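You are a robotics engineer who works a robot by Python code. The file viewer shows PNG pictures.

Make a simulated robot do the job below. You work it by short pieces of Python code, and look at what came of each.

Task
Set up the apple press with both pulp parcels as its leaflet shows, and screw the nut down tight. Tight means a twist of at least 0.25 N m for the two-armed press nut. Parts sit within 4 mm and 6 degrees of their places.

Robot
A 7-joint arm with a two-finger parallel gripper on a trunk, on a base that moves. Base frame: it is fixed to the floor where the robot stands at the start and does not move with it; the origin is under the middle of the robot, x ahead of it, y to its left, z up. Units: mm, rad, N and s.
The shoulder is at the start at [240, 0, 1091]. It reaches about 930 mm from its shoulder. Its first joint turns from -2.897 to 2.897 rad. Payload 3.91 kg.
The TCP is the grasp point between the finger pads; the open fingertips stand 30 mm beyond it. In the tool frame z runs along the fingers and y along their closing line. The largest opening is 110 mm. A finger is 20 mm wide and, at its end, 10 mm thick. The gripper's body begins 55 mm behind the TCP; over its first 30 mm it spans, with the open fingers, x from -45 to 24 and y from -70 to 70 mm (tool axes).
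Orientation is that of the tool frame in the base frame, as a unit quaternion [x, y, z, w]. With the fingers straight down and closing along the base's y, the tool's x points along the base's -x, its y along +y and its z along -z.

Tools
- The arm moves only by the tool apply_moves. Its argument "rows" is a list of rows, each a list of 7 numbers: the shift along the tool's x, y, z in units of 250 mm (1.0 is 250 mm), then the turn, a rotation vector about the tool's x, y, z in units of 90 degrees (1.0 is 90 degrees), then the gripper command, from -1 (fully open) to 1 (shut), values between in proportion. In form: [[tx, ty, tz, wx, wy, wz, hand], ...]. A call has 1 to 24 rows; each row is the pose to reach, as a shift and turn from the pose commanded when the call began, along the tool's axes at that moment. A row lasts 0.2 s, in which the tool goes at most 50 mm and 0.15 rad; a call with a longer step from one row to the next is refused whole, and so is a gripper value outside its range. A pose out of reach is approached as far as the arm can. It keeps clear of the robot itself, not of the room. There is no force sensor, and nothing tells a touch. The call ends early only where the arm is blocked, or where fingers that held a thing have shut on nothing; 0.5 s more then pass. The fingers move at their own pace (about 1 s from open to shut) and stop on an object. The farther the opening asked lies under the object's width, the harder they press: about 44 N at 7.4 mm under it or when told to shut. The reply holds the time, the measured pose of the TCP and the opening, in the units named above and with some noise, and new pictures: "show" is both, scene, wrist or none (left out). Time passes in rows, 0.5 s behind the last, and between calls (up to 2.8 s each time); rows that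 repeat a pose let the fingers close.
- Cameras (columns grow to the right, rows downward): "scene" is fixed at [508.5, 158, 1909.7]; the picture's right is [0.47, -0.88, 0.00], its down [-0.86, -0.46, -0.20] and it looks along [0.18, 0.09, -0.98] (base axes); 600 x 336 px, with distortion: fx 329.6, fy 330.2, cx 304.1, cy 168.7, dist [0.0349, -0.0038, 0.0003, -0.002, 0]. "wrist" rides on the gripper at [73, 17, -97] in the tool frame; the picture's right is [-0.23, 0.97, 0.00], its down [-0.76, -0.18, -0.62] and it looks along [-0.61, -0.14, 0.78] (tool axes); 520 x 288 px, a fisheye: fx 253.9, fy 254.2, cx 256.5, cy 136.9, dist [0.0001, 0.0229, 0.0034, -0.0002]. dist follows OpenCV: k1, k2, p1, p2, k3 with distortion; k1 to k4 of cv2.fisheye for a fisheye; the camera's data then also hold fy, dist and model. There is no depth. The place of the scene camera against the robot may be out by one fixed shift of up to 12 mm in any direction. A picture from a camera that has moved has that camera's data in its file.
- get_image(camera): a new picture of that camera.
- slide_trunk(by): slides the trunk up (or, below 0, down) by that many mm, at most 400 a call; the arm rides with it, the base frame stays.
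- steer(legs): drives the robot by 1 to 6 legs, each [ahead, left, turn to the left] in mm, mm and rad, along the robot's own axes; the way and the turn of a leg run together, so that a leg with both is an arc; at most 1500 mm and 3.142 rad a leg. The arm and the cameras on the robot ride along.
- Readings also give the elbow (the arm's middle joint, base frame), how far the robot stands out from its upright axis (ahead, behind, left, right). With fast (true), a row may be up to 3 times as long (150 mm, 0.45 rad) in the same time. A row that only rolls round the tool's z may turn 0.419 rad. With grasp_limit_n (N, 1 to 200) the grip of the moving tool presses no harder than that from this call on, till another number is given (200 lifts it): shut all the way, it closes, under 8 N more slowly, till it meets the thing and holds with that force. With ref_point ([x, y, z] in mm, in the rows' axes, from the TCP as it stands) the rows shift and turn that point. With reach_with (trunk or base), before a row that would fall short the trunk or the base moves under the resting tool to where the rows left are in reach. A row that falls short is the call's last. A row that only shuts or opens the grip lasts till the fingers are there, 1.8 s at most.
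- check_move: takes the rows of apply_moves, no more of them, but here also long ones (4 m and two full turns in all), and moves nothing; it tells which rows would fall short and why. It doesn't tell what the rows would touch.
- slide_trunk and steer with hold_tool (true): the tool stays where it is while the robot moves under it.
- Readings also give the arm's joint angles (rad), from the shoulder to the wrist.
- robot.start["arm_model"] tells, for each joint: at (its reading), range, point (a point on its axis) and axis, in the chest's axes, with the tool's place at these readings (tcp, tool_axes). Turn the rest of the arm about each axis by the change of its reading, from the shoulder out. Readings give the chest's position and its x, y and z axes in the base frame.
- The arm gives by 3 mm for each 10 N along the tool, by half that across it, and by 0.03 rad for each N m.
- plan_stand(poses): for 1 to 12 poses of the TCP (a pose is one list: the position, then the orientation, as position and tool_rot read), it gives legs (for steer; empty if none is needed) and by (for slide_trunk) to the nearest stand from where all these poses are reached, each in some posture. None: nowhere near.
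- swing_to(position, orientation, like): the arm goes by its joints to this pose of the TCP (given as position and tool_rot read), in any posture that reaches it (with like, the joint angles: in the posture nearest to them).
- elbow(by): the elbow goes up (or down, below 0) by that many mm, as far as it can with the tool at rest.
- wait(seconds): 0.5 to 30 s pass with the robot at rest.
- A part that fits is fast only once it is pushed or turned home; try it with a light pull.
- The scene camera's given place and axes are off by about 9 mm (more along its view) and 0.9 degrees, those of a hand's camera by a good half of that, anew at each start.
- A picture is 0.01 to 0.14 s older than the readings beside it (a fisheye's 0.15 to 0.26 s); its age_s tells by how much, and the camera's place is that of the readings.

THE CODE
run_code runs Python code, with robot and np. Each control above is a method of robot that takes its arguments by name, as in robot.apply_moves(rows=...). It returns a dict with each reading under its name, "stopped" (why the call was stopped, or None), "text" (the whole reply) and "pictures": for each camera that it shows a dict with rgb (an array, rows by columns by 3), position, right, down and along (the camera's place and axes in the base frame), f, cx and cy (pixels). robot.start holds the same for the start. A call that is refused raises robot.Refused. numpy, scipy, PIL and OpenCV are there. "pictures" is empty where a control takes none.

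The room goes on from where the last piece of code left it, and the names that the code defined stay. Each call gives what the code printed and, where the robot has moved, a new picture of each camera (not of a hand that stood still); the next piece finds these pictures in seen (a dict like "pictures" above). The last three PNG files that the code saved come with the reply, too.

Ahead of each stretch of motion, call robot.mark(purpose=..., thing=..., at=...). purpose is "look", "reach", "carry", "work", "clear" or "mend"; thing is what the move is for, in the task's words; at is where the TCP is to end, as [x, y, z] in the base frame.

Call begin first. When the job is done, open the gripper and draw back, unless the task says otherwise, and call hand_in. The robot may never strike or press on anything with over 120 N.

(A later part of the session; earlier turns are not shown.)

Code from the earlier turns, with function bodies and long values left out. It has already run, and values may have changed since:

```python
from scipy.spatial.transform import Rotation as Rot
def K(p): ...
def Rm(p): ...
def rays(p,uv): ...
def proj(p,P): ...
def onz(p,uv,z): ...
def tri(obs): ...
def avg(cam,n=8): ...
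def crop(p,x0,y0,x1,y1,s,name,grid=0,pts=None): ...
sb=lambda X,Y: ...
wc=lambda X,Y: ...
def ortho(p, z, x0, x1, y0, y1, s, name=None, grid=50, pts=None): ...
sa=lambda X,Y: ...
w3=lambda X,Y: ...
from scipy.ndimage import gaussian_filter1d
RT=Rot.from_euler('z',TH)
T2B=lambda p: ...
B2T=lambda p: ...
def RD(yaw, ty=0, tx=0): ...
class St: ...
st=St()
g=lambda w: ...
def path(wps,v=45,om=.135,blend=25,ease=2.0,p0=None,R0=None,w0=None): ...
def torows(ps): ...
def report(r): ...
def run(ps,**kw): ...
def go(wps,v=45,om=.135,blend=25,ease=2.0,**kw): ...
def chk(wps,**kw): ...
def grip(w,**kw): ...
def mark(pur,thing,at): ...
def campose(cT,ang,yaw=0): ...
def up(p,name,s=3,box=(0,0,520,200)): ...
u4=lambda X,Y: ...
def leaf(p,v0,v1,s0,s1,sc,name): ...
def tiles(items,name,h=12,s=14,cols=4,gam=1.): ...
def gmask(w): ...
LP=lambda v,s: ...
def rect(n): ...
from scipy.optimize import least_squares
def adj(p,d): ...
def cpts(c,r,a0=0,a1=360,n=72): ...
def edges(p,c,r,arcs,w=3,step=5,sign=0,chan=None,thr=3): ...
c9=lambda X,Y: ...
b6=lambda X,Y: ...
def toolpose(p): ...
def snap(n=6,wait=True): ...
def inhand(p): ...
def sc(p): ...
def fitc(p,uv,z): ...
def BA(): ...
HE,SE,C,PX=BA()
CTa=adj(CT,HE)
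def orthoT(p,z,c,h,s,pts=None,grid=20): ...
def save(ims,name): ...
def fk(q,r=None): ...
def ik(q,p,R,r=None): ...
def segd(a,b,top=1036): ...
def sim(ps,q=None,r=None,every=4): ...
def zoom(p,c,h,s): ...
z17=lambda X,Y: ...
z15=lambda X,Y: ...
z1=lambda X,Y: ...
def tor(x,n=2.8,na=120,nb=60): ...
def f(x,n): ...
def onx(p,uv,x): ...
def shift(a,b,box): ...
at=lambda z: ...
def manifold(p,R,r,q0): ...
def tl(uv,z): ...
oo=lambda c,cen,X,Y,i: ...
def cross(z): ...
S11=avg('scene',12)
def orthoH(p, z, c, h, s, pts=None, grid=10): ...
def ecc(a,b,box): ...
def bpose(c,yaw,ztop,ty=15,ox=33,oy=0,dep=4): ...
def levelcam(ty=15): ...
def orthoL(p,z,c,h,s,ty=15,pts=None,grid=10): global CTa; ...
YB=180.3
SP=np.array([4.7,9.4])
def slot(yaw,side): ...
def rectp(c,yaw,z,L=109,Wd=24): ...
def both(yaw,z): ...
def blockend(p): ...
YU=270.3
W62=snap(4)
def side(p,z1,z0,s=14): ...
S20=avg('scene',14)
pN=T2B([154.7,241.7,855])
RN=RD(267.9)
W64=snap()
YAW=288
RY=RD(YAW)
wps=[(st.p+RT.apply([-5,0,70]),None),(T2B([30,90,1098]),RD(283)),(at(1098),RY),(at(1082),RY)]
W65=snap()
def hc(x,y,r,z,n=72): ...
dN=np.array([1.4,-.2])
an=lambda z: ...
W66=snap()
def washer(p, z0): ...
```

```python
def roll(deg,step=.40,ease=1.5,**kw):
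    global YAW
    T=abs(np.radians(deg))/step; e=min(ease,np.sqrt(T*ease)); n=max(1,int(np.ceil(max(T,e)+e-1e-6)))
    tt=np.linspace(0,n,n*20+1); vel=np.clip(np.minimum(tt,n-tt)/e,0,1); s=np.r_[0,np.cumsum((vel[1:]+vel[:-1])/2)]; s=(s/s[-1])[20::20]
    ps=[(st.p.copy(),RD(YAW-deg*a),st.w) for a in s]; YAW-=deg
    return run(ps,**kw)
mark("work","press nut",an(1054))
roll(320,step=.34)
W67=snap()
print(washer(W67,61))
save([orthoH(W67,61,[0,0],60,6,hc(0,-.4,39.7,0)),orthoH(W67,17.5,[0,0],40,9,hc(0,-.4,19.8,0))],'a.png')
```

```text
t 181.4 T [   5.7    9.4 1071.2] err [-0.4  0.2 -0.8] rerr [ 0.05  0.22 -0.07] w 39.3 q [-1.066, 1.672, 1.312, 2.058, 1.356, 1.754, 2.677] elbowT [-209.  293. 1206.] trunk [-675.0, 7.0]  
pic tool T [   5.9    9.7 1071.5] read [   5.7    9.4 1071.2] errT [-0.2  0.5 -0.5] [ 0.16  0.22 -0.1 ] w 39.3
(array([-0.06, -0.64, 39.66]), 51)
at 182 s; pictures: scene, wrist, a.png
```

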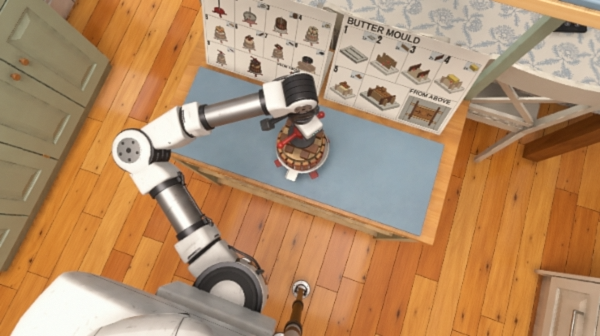

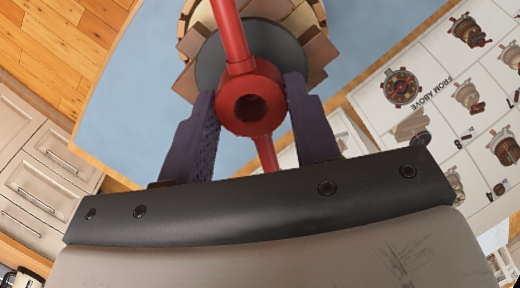

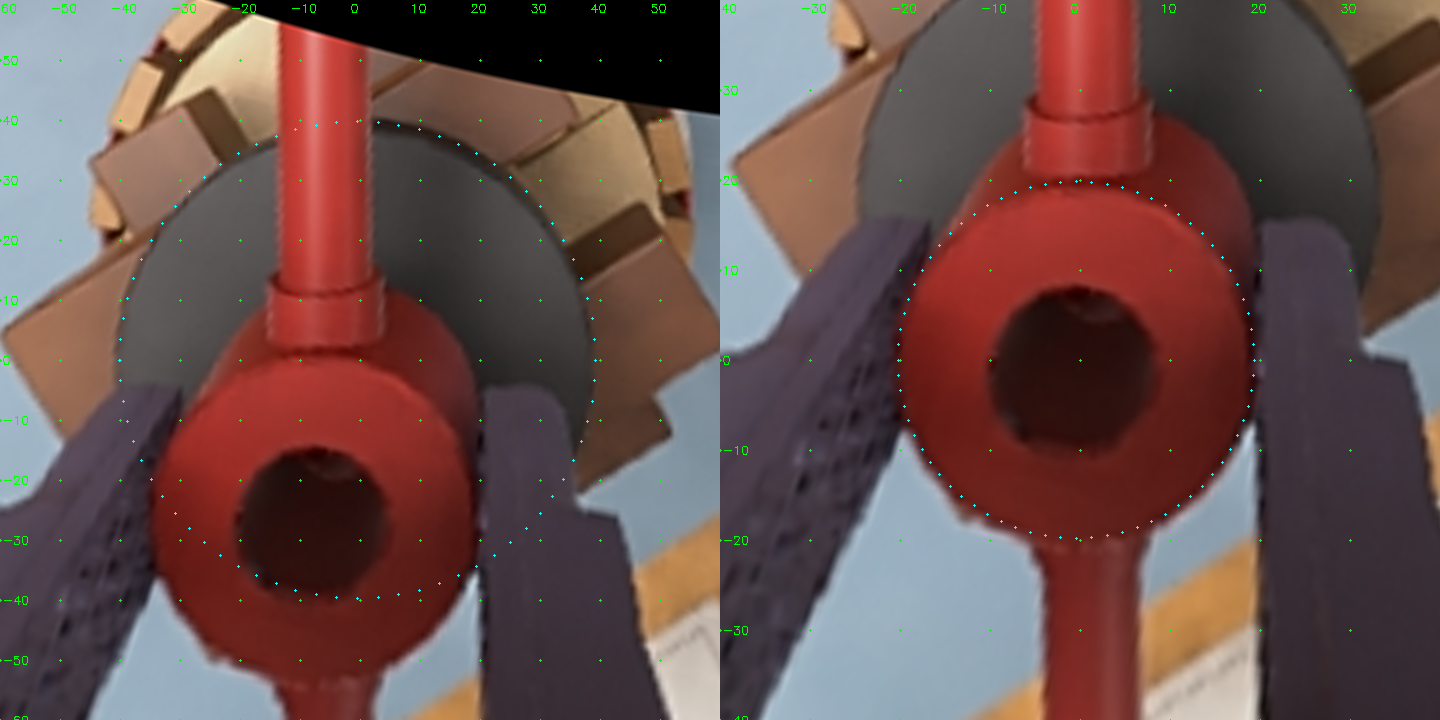

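```python
go([(an(1075.5),RD(YAW))],v=4,ease=1)
W68=snap()
print(washer(W68,61),shift(W67,W68,(215,60,285,135)))
```

```text
t 182.4 T [   5.7    9.4 1071.2] err [-0.4  0.2 -4.3] rerr [ 0.05  0.22 -0.07] w 39.3 q [-1.068, 1.672, 1.309, 2.059, 1.354, 1.754, 2.676] elbowT [-208.  294. 1204.] trunk [-675.0, 7.0]  
pic tool T [   6.3    9.4 1071.3] read [   5.7    9.4 1071.2] errT [ 0.2  0.2 -4.2] [ 0.24  0.15 -0.  ] w 39.3
(array([ 0.02, -0.63, 39.62]), 51) [-0.01  0.01  1.  ]
at 183 s; pictures: scene, wrist
```

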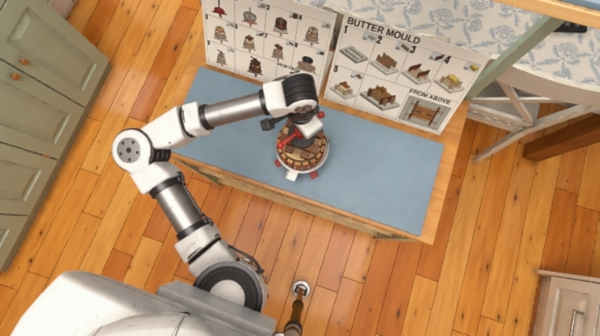

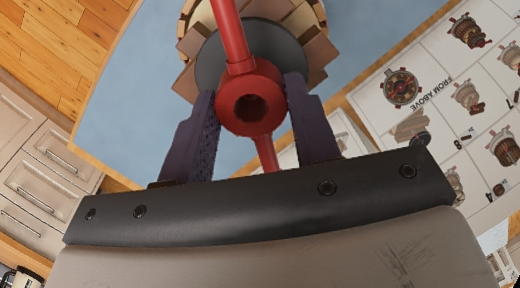

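```python
CC=SP+dN*.5; RC=46.
cp=lambda a,z:T2B([CC[0]+RC*np.cos(np.radians(a)),CC[1]+RC*np.sin(np.radians(a)),z])
mark("clear","press nut",an(1094))
run([(an(1071.5),RD(YAW),20)]); grip(52)
A0=-32+45
mark("reach","arm of the press nut",cp(A0,1068))
go([(an(1096),None),(cp(A0,1098),RD(YAW+20),14),(cp(A0,1088),RD(YAW+26),0),(cp(A0,1068),RD(YAW+30),0)],v=12,blend=6,ease=1); YAW+=30
W69=snap(3)
def crank(deg,dyaw,n=24):
    global A0,YAW,ZC
    tt=np.linspace(0,n,n*20+1); vel=np.clip(np.minimum(tt,n-tt)/2.5,0,1); s=np.r_[0,np.cumsum((vel[1:]+vel[:-1])/2)]; s=(s/s[-1])[20::20]
    ps=[(cp(A0-deg*a,ZC-4*deg*a/360),RD(YAW+dyaw*a),0) for a in s]; A0-=deg; YAW+=dyaw; ZC-=4*deg/360
    return run(ps)
ZC=1068.
```

```text
t 183.3 T [   5.7    9.4 1071.2] err [-0.4  0.2 -0.3] rerr [0.05 0.22 0.04] w 39.3 q [-1.068, 1.672, 1.311, 2.059, 1.356, 1.754, 2.672] elbowT [-208.  292. 1205.] trunk [-675.0, 7.0]  
t 184.1 T [   5.5    9.1 1071.5] err [-0.6 -0.2  0. ] rerr [0.05 0.22 0.16] w 52.6 q [-1.066, 1.672, 1.311, 2.059, 1.354, 1.754, 2.67] elbowT [-207.  292. 1206.] trunk [-675.0, 7.0]  
t 186.4 T [  50.8   19.6 1068.8] err [0.6 0.  0.8] rerr [ 0.09  0.35 -0.  ] w 0.0 q [-1.03, 1.782, 1.424, 1.906, 1.321, 1.641, 2.276] elbowT [-198.  280. 1240.] trunk [-675.0, 7.0]  
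pic tool T [  49.5   19.5 1067.8] read [  50.8   19.6 1069.1] errT [-0.7 -0.1 -0.2] [0.06 0.17 0.03] w 0.0
at 187 s; pictures: scene, wrist
```

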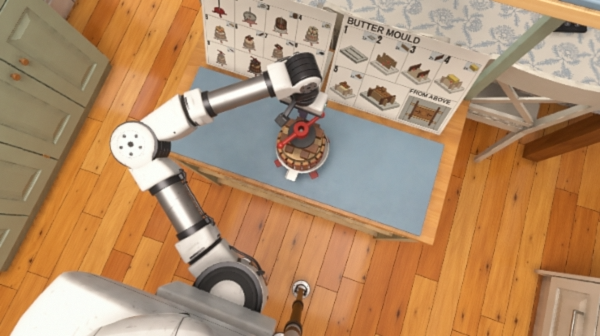

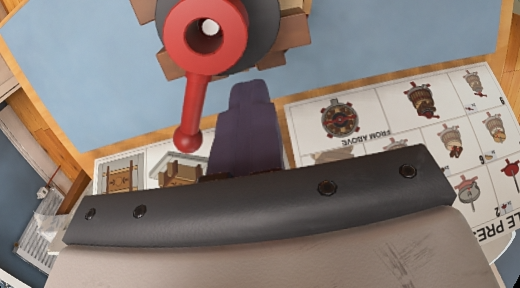

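```python
mark("work","press nut",cp(A0-500,ZC-5.5))
crank(500,105)
W70=snap(4); Cw=adj(W70,HE)
print(A0,YAW,ZC)
zt=1053.8-4*480/360
crop(W70,80,0,440,190,4,'a.png',pts=proj(Cw,np.r_[cpts([*SP,zt],19.8),cpts([*SP,zt-26.5],19.8),cpts([*SP,1010.4],39.7)]))
```

```text
t 192.1 T [ -21.6  -27.3 1060.5] err [ 0.6  0.3 -1.9] rerr [-0.1  -0.35  0.02] w 0.0 q [-1.07, 1.874, 1.424, 2.161, 1.243, 1.517, 0.237] elbowT [-215.  278. 1272.] trunk [-675.0, 7.0]  
pic tool T [ -21.6  -28.8 1060.8] read [ -21.7  -27.2 1060.5] errT [ 0.6 -1.3 -1.6] [-0.07 -0.25 -0.06] w 0.0
-487 103 1062.4444444444443
at 193 s; pictures: scene, wrist, a.png
```

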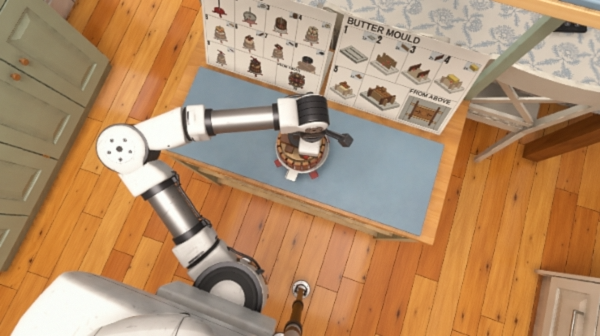

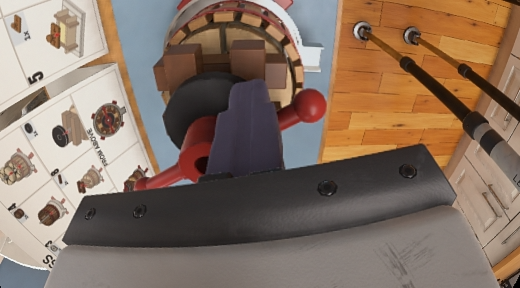

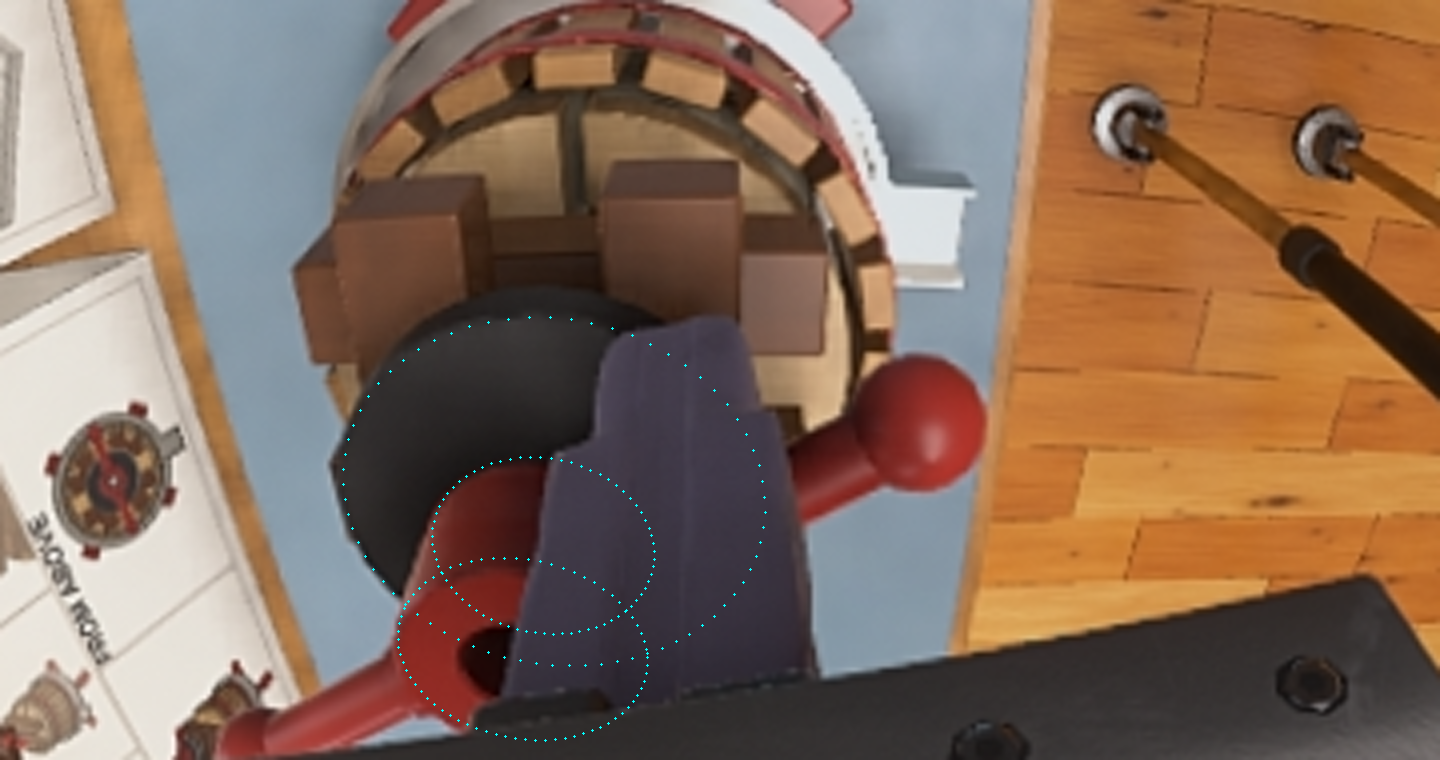

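```python
RC=47.5
mark("work","press nut",cp(A0-675,ZC-7.5))
crank(675,100)
W71=snap(6); Cw=adj(W71,HE); S21=avg('scene',6)
print(A0,YAW,ZC)
zt=1053.8-4*(480+675)/360; print(zt)
crop(W71,60,0,330,190,5,'a.png',20,pts=proj(Cw,np.r_[cpts([*SP,zt],19.8),cpts([*SP,zt-26.5],19.8),cpts([*SP,1010.4],39.7),cpts([*SP,1037.3],4.5,n=16)]))
```

```text
t 197.9 T [  11.4  -35.  1054.3] err [-1.1  2.6 -0.6] rerr [-0.17  0.19  0.16] w 0.0 q [-0.988, 1.866, 1.475, 2.049, 1.262, 1.517, -1.47] elbowT [-192.  262. 1268.] trunk [-675.0, 7.0]  
pic tool T [  13.   -37.1 1054.2] read [  11.4  -35.  1054.3] errT [ 1.   0.6 -0.7] [-0.28  0.14 -0.03] w 0.0
-1162 203 1054.9444444444443
1040.9666666666667
at 198 s; pictures: scene, wrist, a.png
```

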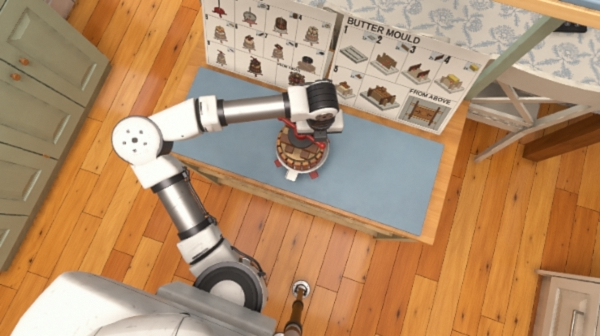

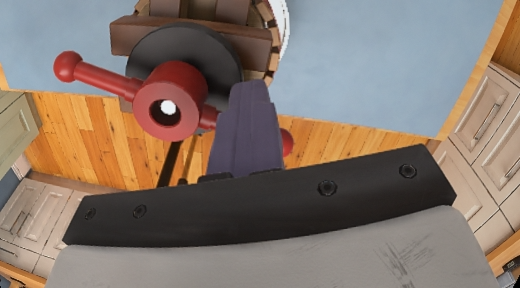

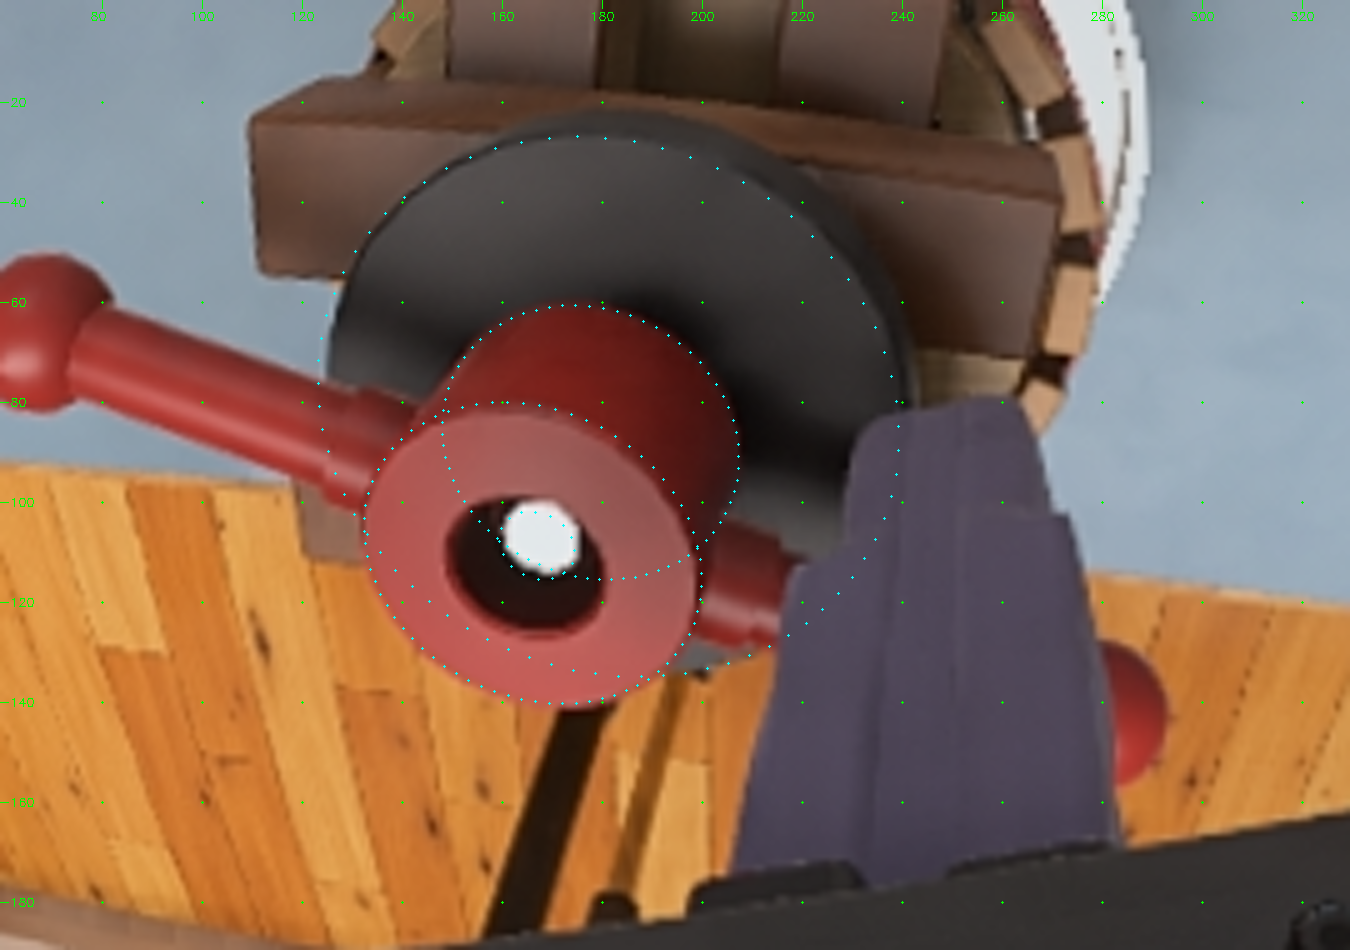

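```python
mark("work","press nut",cp(A0-180,ZC-2))
crank(180,25,n=9)
W72=snap(6); Cw=adj(W72,HE)
zt=1040.5
crop(W72,40,0,330,190,5,'a.png',20,pts=proj(Cw,np.r_[cpts([*SP,zt],19.8),cpts([*SP,zt-27],19.8),cpts([*SP,1010.4],39.7),cpts([*SP,1037.3],4.5,n=16)]))
save([orthoT(Cw,zt-9.3,SP,85,4,cross(0),grid=20)],'b.png')
```

```text
t 200.6 T [  -4.4   56.7 1052. ] err [-3.2 -0.2 -0.9] rerr [-0.2  -0.11  0.13] w 0.0 q [-1.241, 1.89, 1.482, 2.094, 1.248, 1.485, -1.693] elbowT [-265.  306. 1279.] trunk [-675.0, 7.0]  
pic tool T [  -4.1   57.6 1051.2] read [  -4.2   56.6 1052. ] errT [-2.9  1.3 -1.7] [-0.17  0.02  0.07] w 0.0
at 201 s; pictures: scene, wrist, a.png, b.png
```

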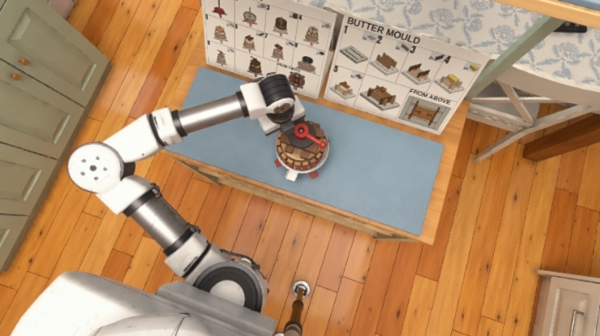

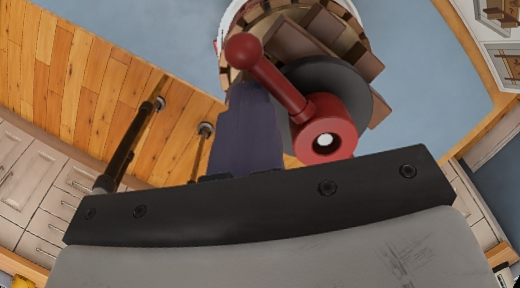

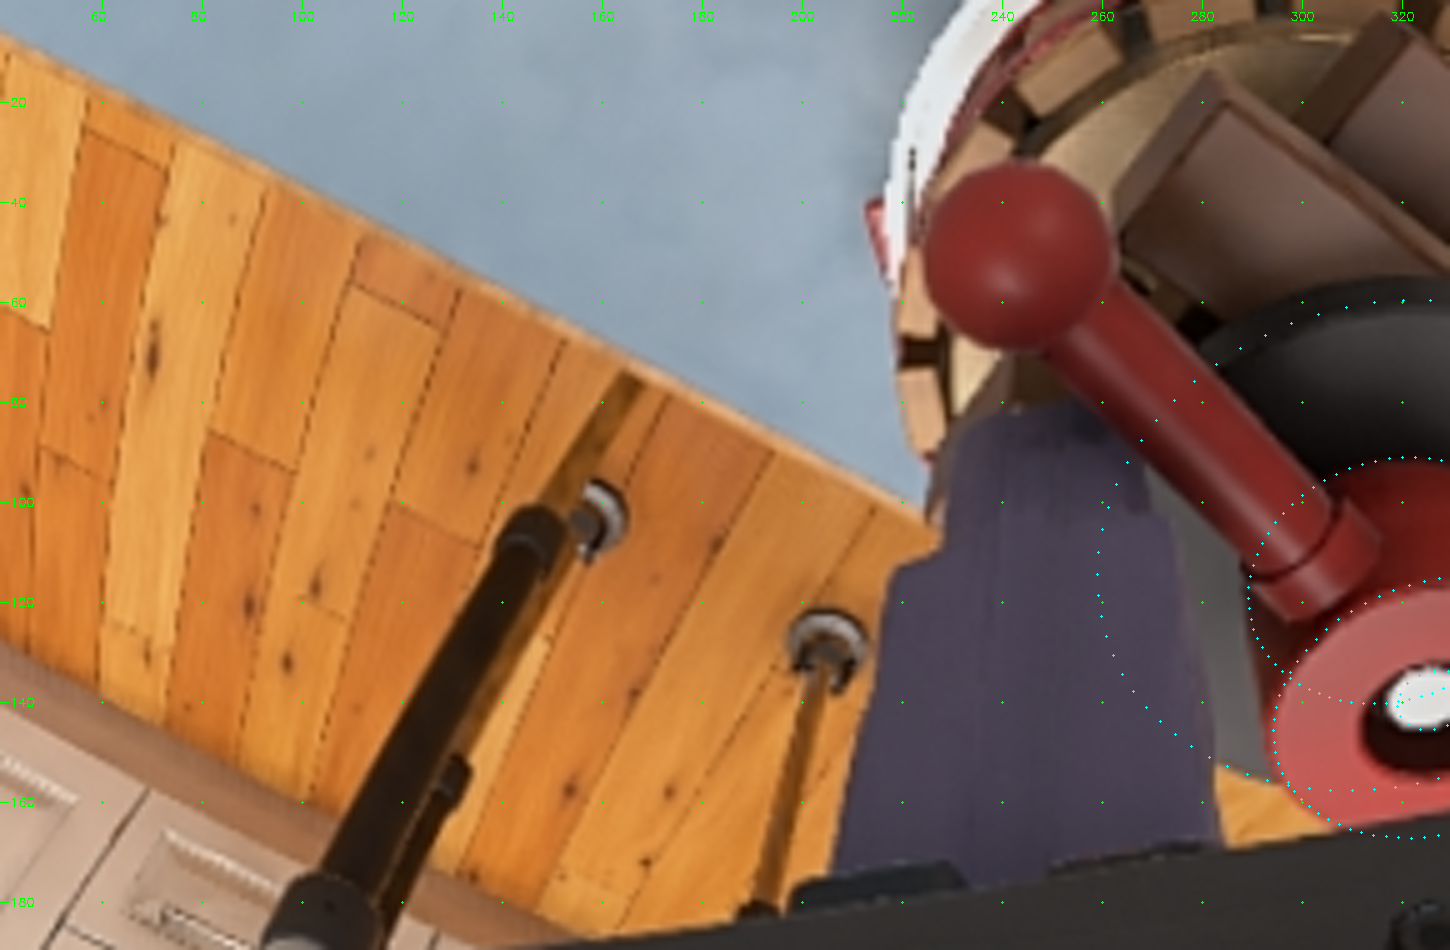

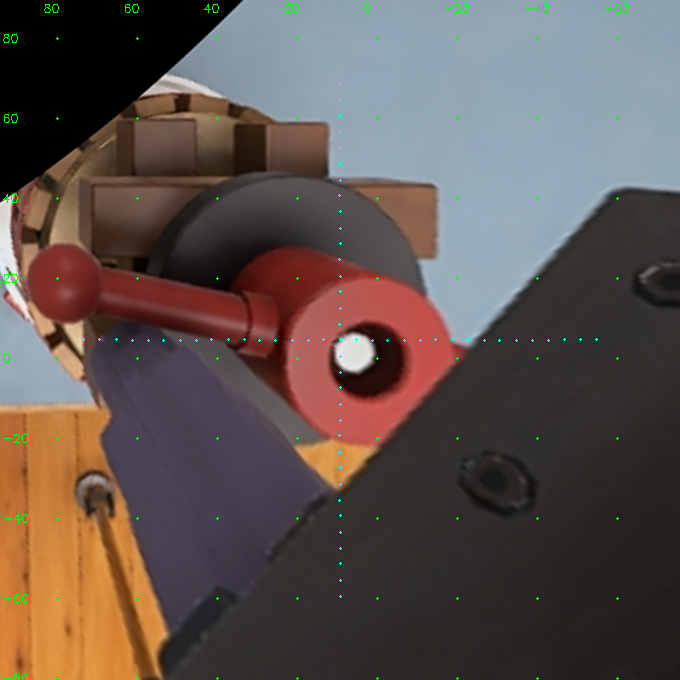

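```python
dN=np.array([1.0,0.]); Y2=280
mark("reach","press nut",an(1057.5))
go([(cp(A0+4,1084),RD(YAW+15),0),(an(1086),RD(Y2-8),54),(an(1078),RD(Y2),54),(an(1057.5),RD(Y2),54)],v=10,blend=5,ease=1); YAW=Y2
r=grip(0,grasp_limit_n=18)
W73=snap(4); print(washer(W73,47))
save([orthoH(W73,26.5,[0,0],75,4.5,hc(0,-.4,19.8,0))],'a.png')
```

```text
t 203.7 T [   5.8    9.  1057.2] err [ 0.1 -0.4 -0.3] rerr [ 0.07  0.09 -0.2 ] w 53.8 q [-1.114, 1.911, 1.487, 2.072, 1.232, 1.482, -2.7] elbowT [-227.  285. 1280.] trunk [-675.0, 7.0]  
t 205.3 T [   3.6    9.9 1057.4] err [-2.2  0.1 -0.1] rerr [-0.03  0.16 -0.04] w 36.9 q [-1.114, 1.911, 1.485, 2.073, 1.23, 1.482, -2.702] elbowT [-227.  285. 1280.] trunk [-675.0, 7.0]  
pic tool T [   6.4    9.1 1057.5] read [   3.6    9.9 1057.4] errT [ 0.7 -0.3 -0. ] [ 0.18  0.03 -0.1 ] w 36.9
(array([-1.05,  0.29, 39.95]), 43)
at 206 s; pictures: scene, wrist, a.png
```

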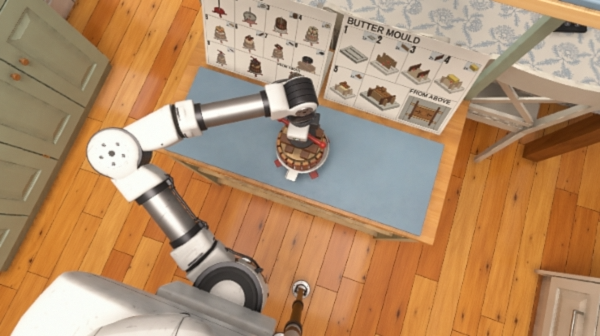

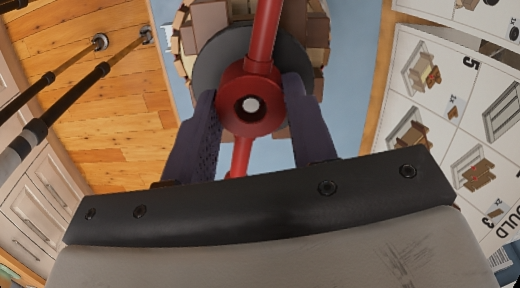

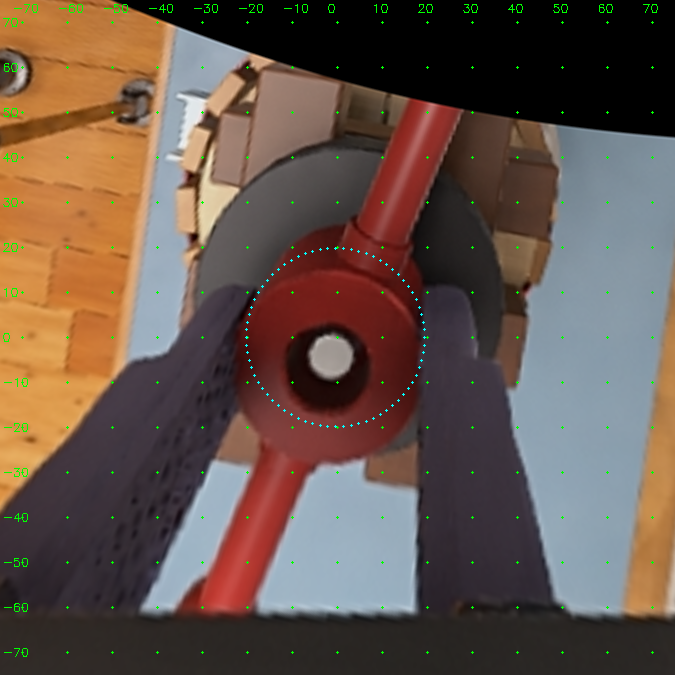

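```python
def armang(p):
    from scipy.ndimage import map_coordinates
    im=p['rgb'].astype(float); red=(im[...,0]+8)/(im[...,1]+8); a=np.radians(np.arange(-70,70,.25)); pr=0
    for r in (36,39,42,45):
        uv=proj(CTa,np.stack([r*np.cos(a),r*np.sin(a)-.4,0*a+26.5],1)); pr=pr+(map_coordinates(red,[uv[:,1],uv[:,0]],order=1)>1.85)
    k=np.where(pr>=3)[0]; return round(np.degrees(a[k.min()]+a[k.max()])/2,1),round(np.degrees(a[k.max()]-a[k.min()]),1)
def twist(r): return np.degrees((Rot.from_quat(r['tool_rot'])*st.R.inv()).as_rotvec())[2]
a0=armang(W73); print(a0)
mark("work","press nut",an(1054))
for stp in (150,40,35,30,30,30):
    r=roll(stp,step=.3,ease=1)
    Wk=avg('wrist',2); a=armang(Wk); print(YAW,a,twist(r))
    if twist(r)>.6 or abs(a[0]-a0[0])>2.5: break
W74=snap(4); print(armang(W74),washer(W74,44))
save([orthoH(W74,26.5,[0,0],75,4.5,hc(0,-.4,19.8,0)),orthoT(adj(W74,HE),998,SP,75,4.5,both(YU,998),grid=100)],'a.png')
```

```text
(np.float64(23.0), np.float64(15.0))
t 208.2 T [   5.1   10.5 1055. ] err [-0.8  1.  -2.5] rerr [-0.08 -0.21 -0.33] w 36.9 q [-1.079, 1.663, 1.347, 2.08, 1.381, 1.717, -0.148] elbowT [-209.  295. 1202.] trunk [-675.0, 7.0]  
130 (np.float64(23.4), np.float64(15.2)) -0.32660536643080657
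t 209.6 T [   4.1    9.7 1055.4] err [-1.7  0.  -2.1] rerr [-0.25  0.06  0.41] w 39.6 q [-1.079, 1.665, 1.347, 2.075, 1.377, 1.716, 0.541] elbowT [-212.  294. 1204.] trunk [-675.0, 7.0]  
90 (np.float64(3.9), np.float64(15.2)) 0.4062069069562782
pic tool T [   6.1   10.  1055.9] read [   4.1    9.7 1055.4] errT [ 0.4  0.6 -1.6] [-0.28  0.03  0.29] w 39.6
(np.float64(3.5), np.float64(15.0)) (array([ 2.15,  0.04, 39.07]), 49)
at 210 s; pictures: scene, wrist, a.png
```

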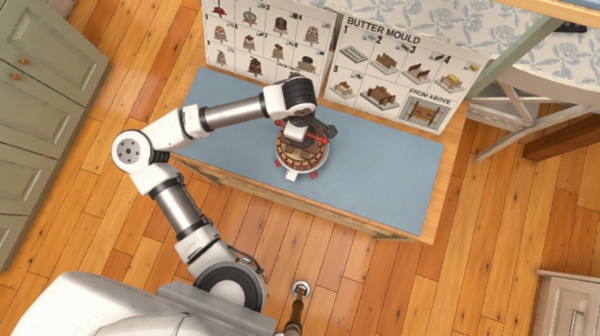

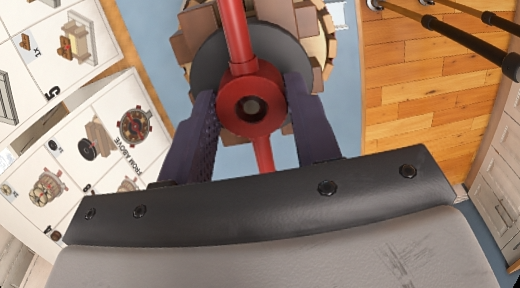

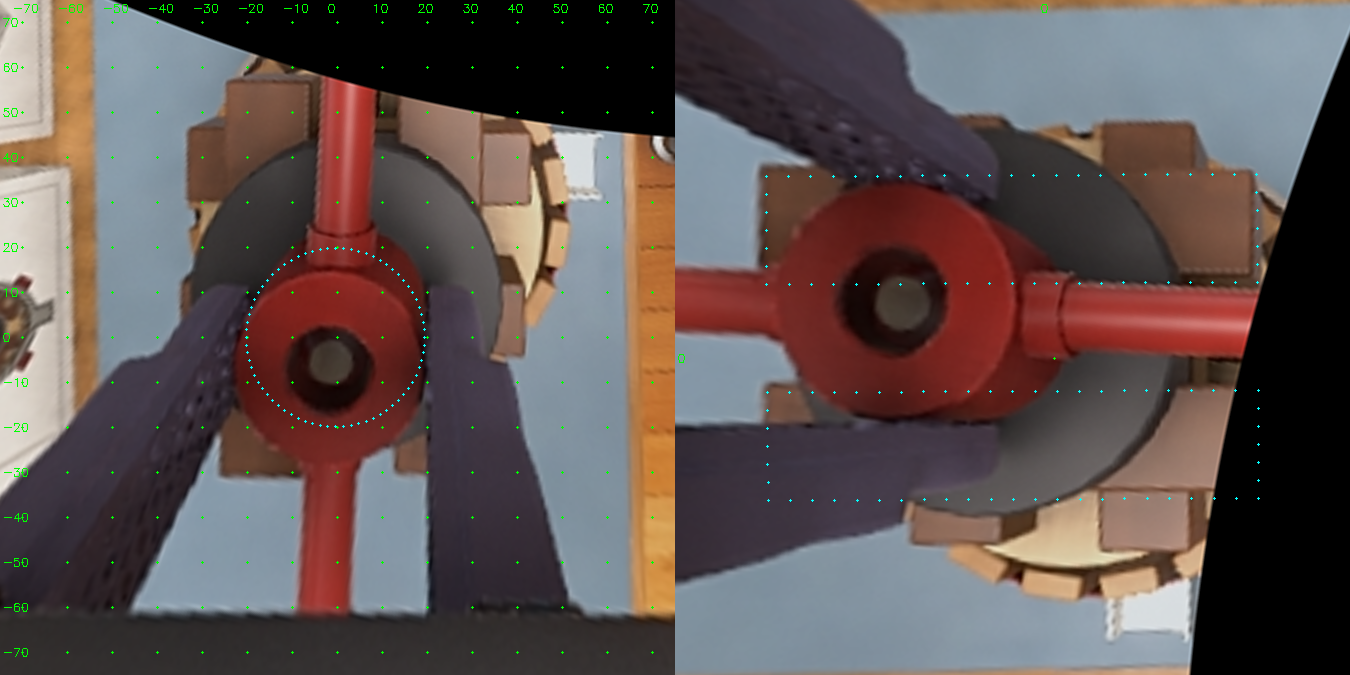

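```python
run([(an(1055.4),RD(YAW),0)],grasp_limit_n=40)
r=roll(4,step=.04,ease=1)
W75=snap(4); print(armang(W75),twist(st.r),'Nm',np.radians(twist(st.r))/.03)
save([orthoH(W75,26.5,[0,0],75,4.5,hc(0,-.4,19.8,0)),orthoT(adj(W75,HE),998,SP,75,4.5,both(YU,998),grid=100)],'a.png')
```

```text
t 210.8 T [   4.1    9.7 1055.4] err [-1.7  0.   0. ] rerr [-0.25  0.06  0.24] w 39.6 q [-1.079, 1.663, 1.347, 2.075, 1.377, 1.716, 0.543] elbowT [-210.  295. 1204.] trunk [-675.0, 7.0]  
t 211.7 T [   4.    10.1 1055.4] err [-1.8  0.4  0. ] rerr [-0.24 -0.09  1.16] w 39.7 q [-1.08, 1.66, 1.344, 2.075, 1.377, 1.719, 0.599] elbowT [-211.  293. 1201.] trunk [-675.0, 7.0]  
pic tool T [   5.6    9.1 1055.5] read [   4.    10.1 1055.4] errT [-0.1 -0.3  0.1] [-0.33  0.1   1.  ] w 39.5
(np.float64(0.4), np.float64(15.2)) 1.1618648002218457 Nm 0.6759455408965784
at 212 s; pictures: scene, wrist, a.png
```

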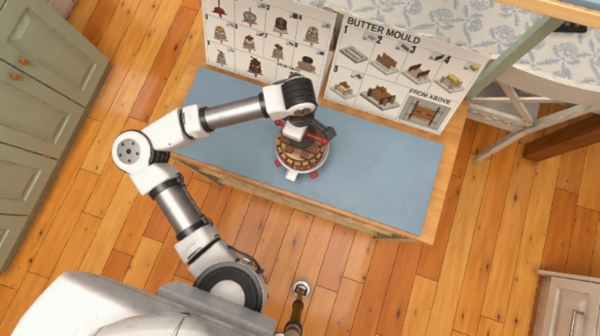

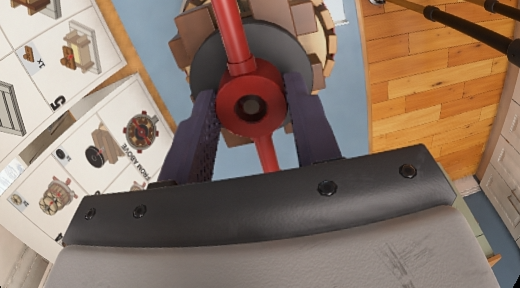

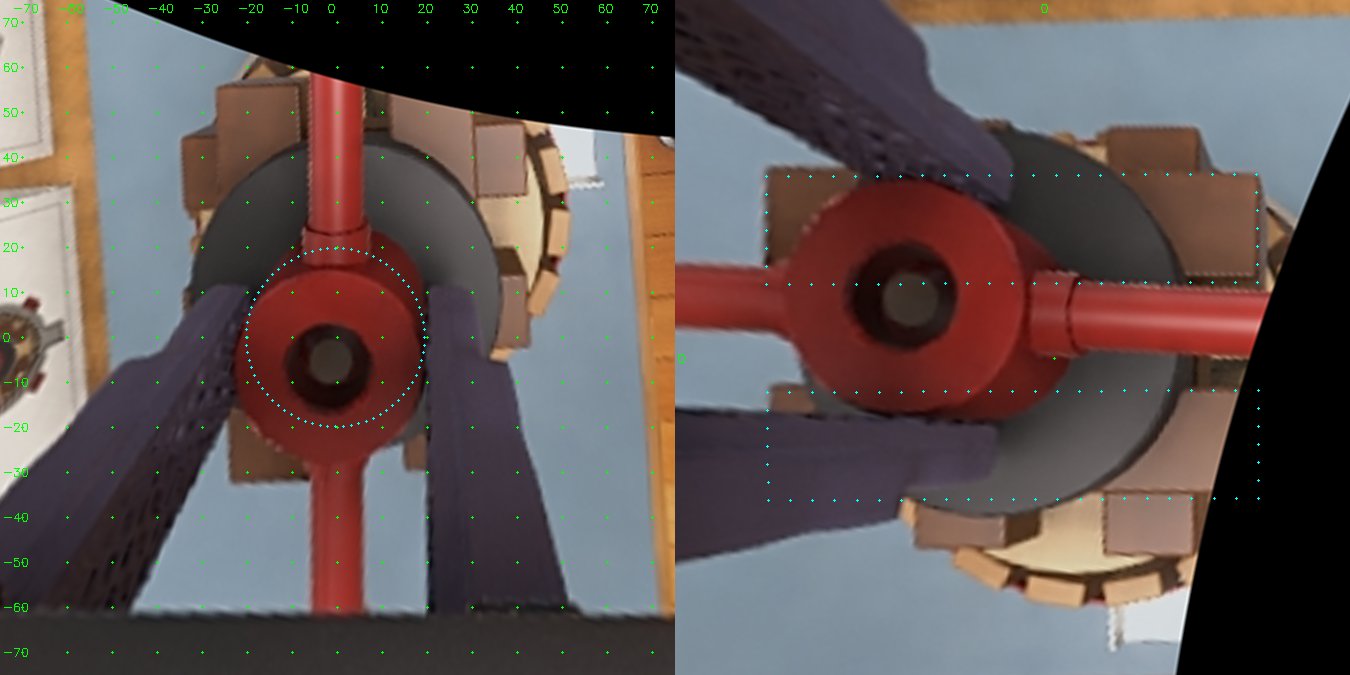

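```python
p=T2B([-115,70,1130])
mark("clear","press nut",p)
grip(60,grasp_limit_n=200)
go([(an(1105),None,70),(p,None,110)],v=25,blend=20)
W76=snap(8); Cw=adj(W76,HE); S22=avg('scene',16)
crop(W76,0,0,260,170,5,'a.png')
save([orthoT(sc(S22),998,SP,125,2.8,both(YU,998),grid=1000),orthoT(sc(S22),941.5,SP,125,2.8,cpts([*SP,941.5],68.3,10.5,370.5,n=18),grid=1000)],'b.png')
big=[{'rgb':orthoT(sc(s),941.5,SP,120,2,grid=1000)} for s in (S11,S20,S22)]
for nm,box in [('near wall',(170,378,330,420)),('spout',(220,440,330,478)),('foot',(90,380,160,440))]:
    print(nm,[ecc(big[0],b,box)[0]/2 for b in big[1:]])
```

```text
t 213.1 T [   4.     9.8 1056.1] err [-1.8  0.1  0.7] rerr [-0.01  0.16  0.27] w 59.4 q [-1.079, 1.662, 1.346, 2.075, 1.381, 1.723, 0.614] elbowT [-211.  294. 1199.] trunk [-675.0, 7.0]  
t 215.5 T [-115.7   69.2 1128.5] err [-0.6 -0.9 -1.5] rerr [-0.08 -0.08  0.11] w 108.6 q [-1.489, 1.82, 1.101, 2.328, 1.063, 1.717, 0.7] elbowT [-350.  336. 1265.] trunk [-675.0, 7.0]  
pic tool T [-115.4   68.6 1129.6] read [-115.5   69.1 1128.6] errT [-0.4 -1.4 -0.4] [-0.17 -0.01  0.06] w 108.6
near wall [array([-0.687,  1.867]), array([-1.645,  2.619])]
spout [array([ 0.076, -0.049]), array([-0.947,  7.335])]
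foot [array([-0.051,  0.391]), array([6.782, 7.786])]
at 216 s; pictures: scene, wrist, a.png, b.png
```

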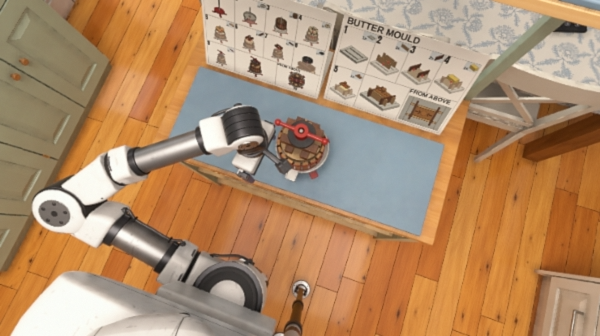

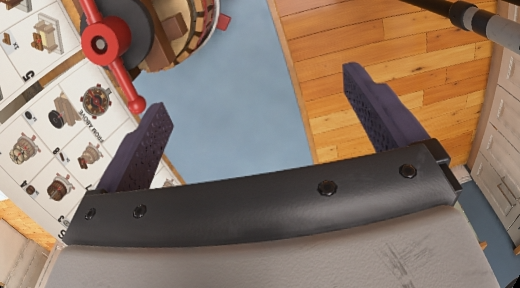

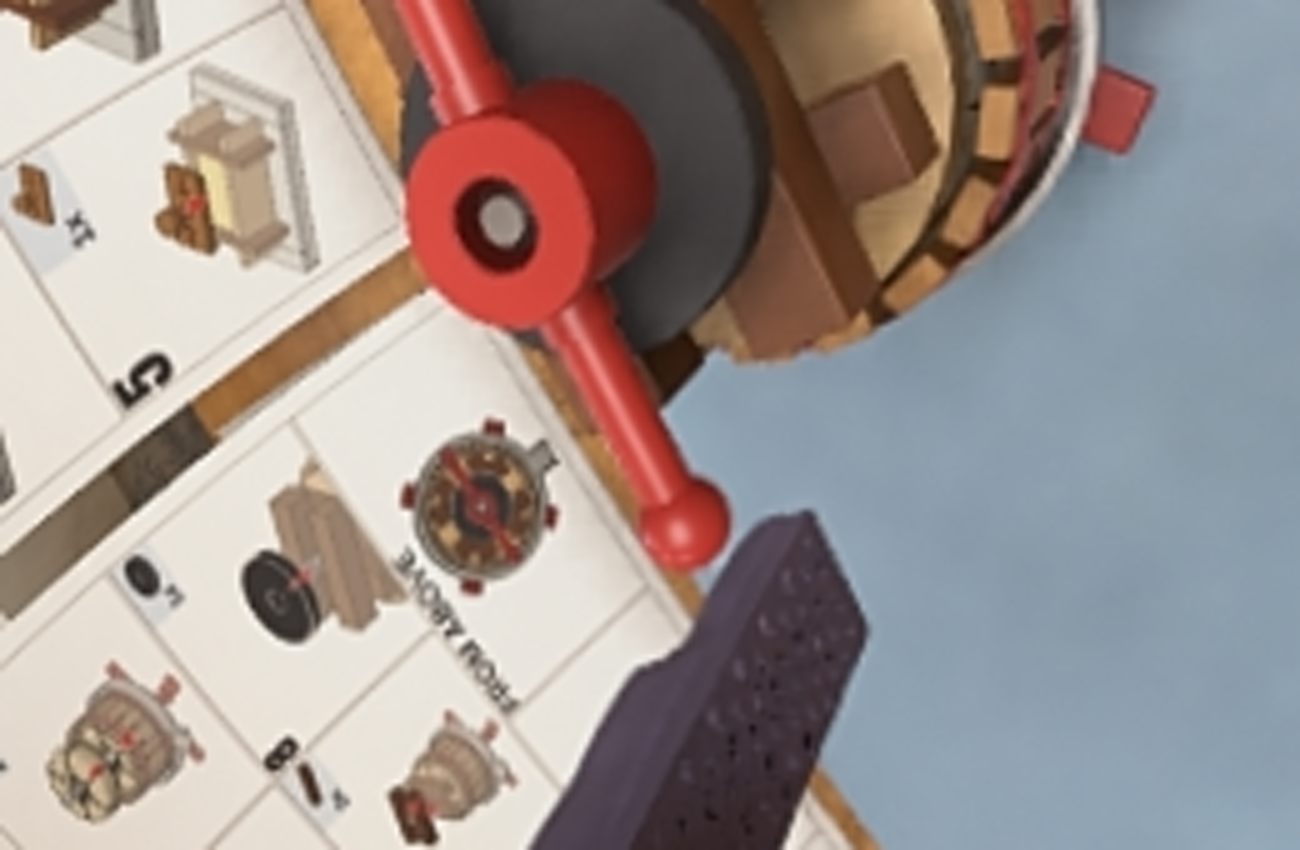

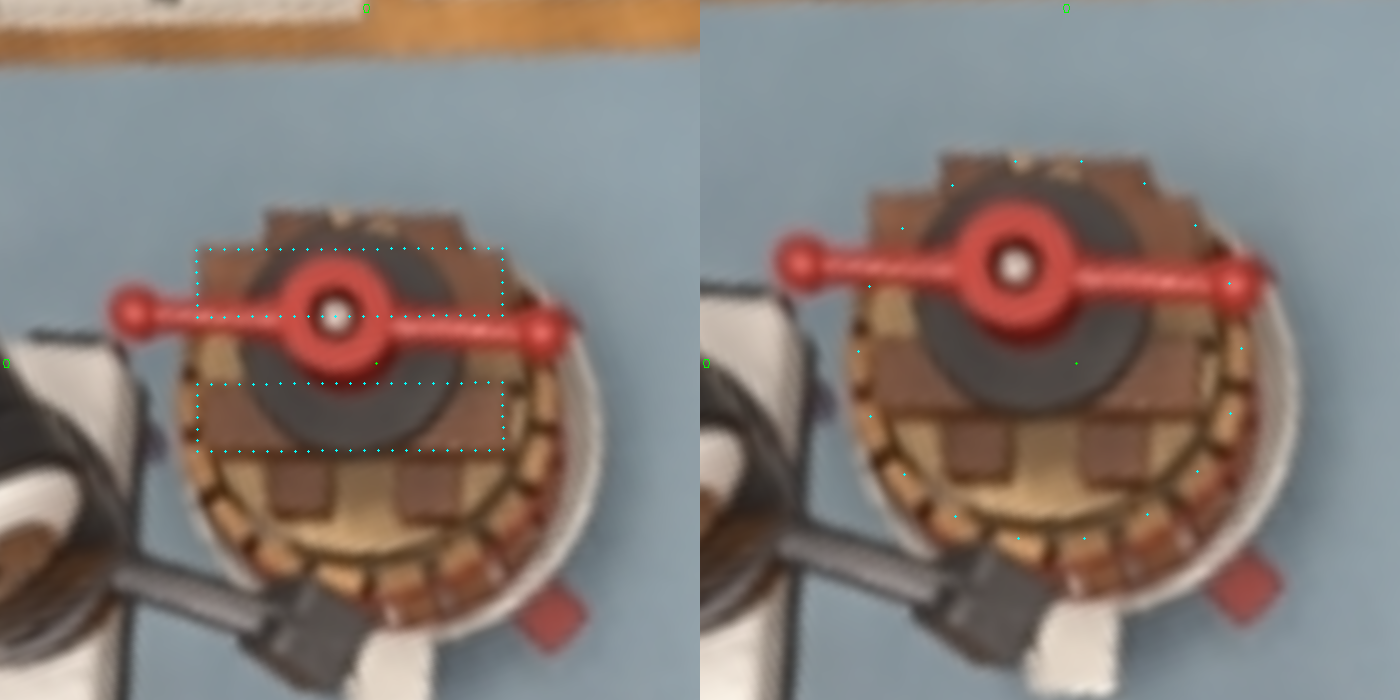

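```python
for nm,box in [('right wall',(345,300,400,380)),('right foot',(330,385,400,445)),('lower blocks',(160,295,340,350)),('upper near block right end',(330,230,375,300))]:
    print(nm,ecc(big[1],big[2],box)[0]/2)
print('spindle',B2T(onz(Cw,[[100,43.6]],1037.3)))
P=np.r_[cpts([*SP,1037.3],4.5,n=16),cpts([*SP,1010.6],19.8),cpts([*SP,1010.6],39.7),both(YU,998.5),both(YB,974.5),cpts([*SP,950],61.5),cpts([*SP,941.5],68.3,10.5,370.5,n=18),cpts([*SP,873],86.7)]
crop(W76,60,0,250,100,8,'a.png',pts=proj(Cw,P))
crop(S22,160,0,500,250,4,'b.png')
```

```text
right wall [-0.944 -0.093]
right foot [-0.495  0.087]
lower blocks [ 0.143 -0.812]
upper near block right end [-0.349  0.464]
spindle [[   3.732    8.559 1037.3  ]]
at 216 s; pictures: a.png, b.png
```

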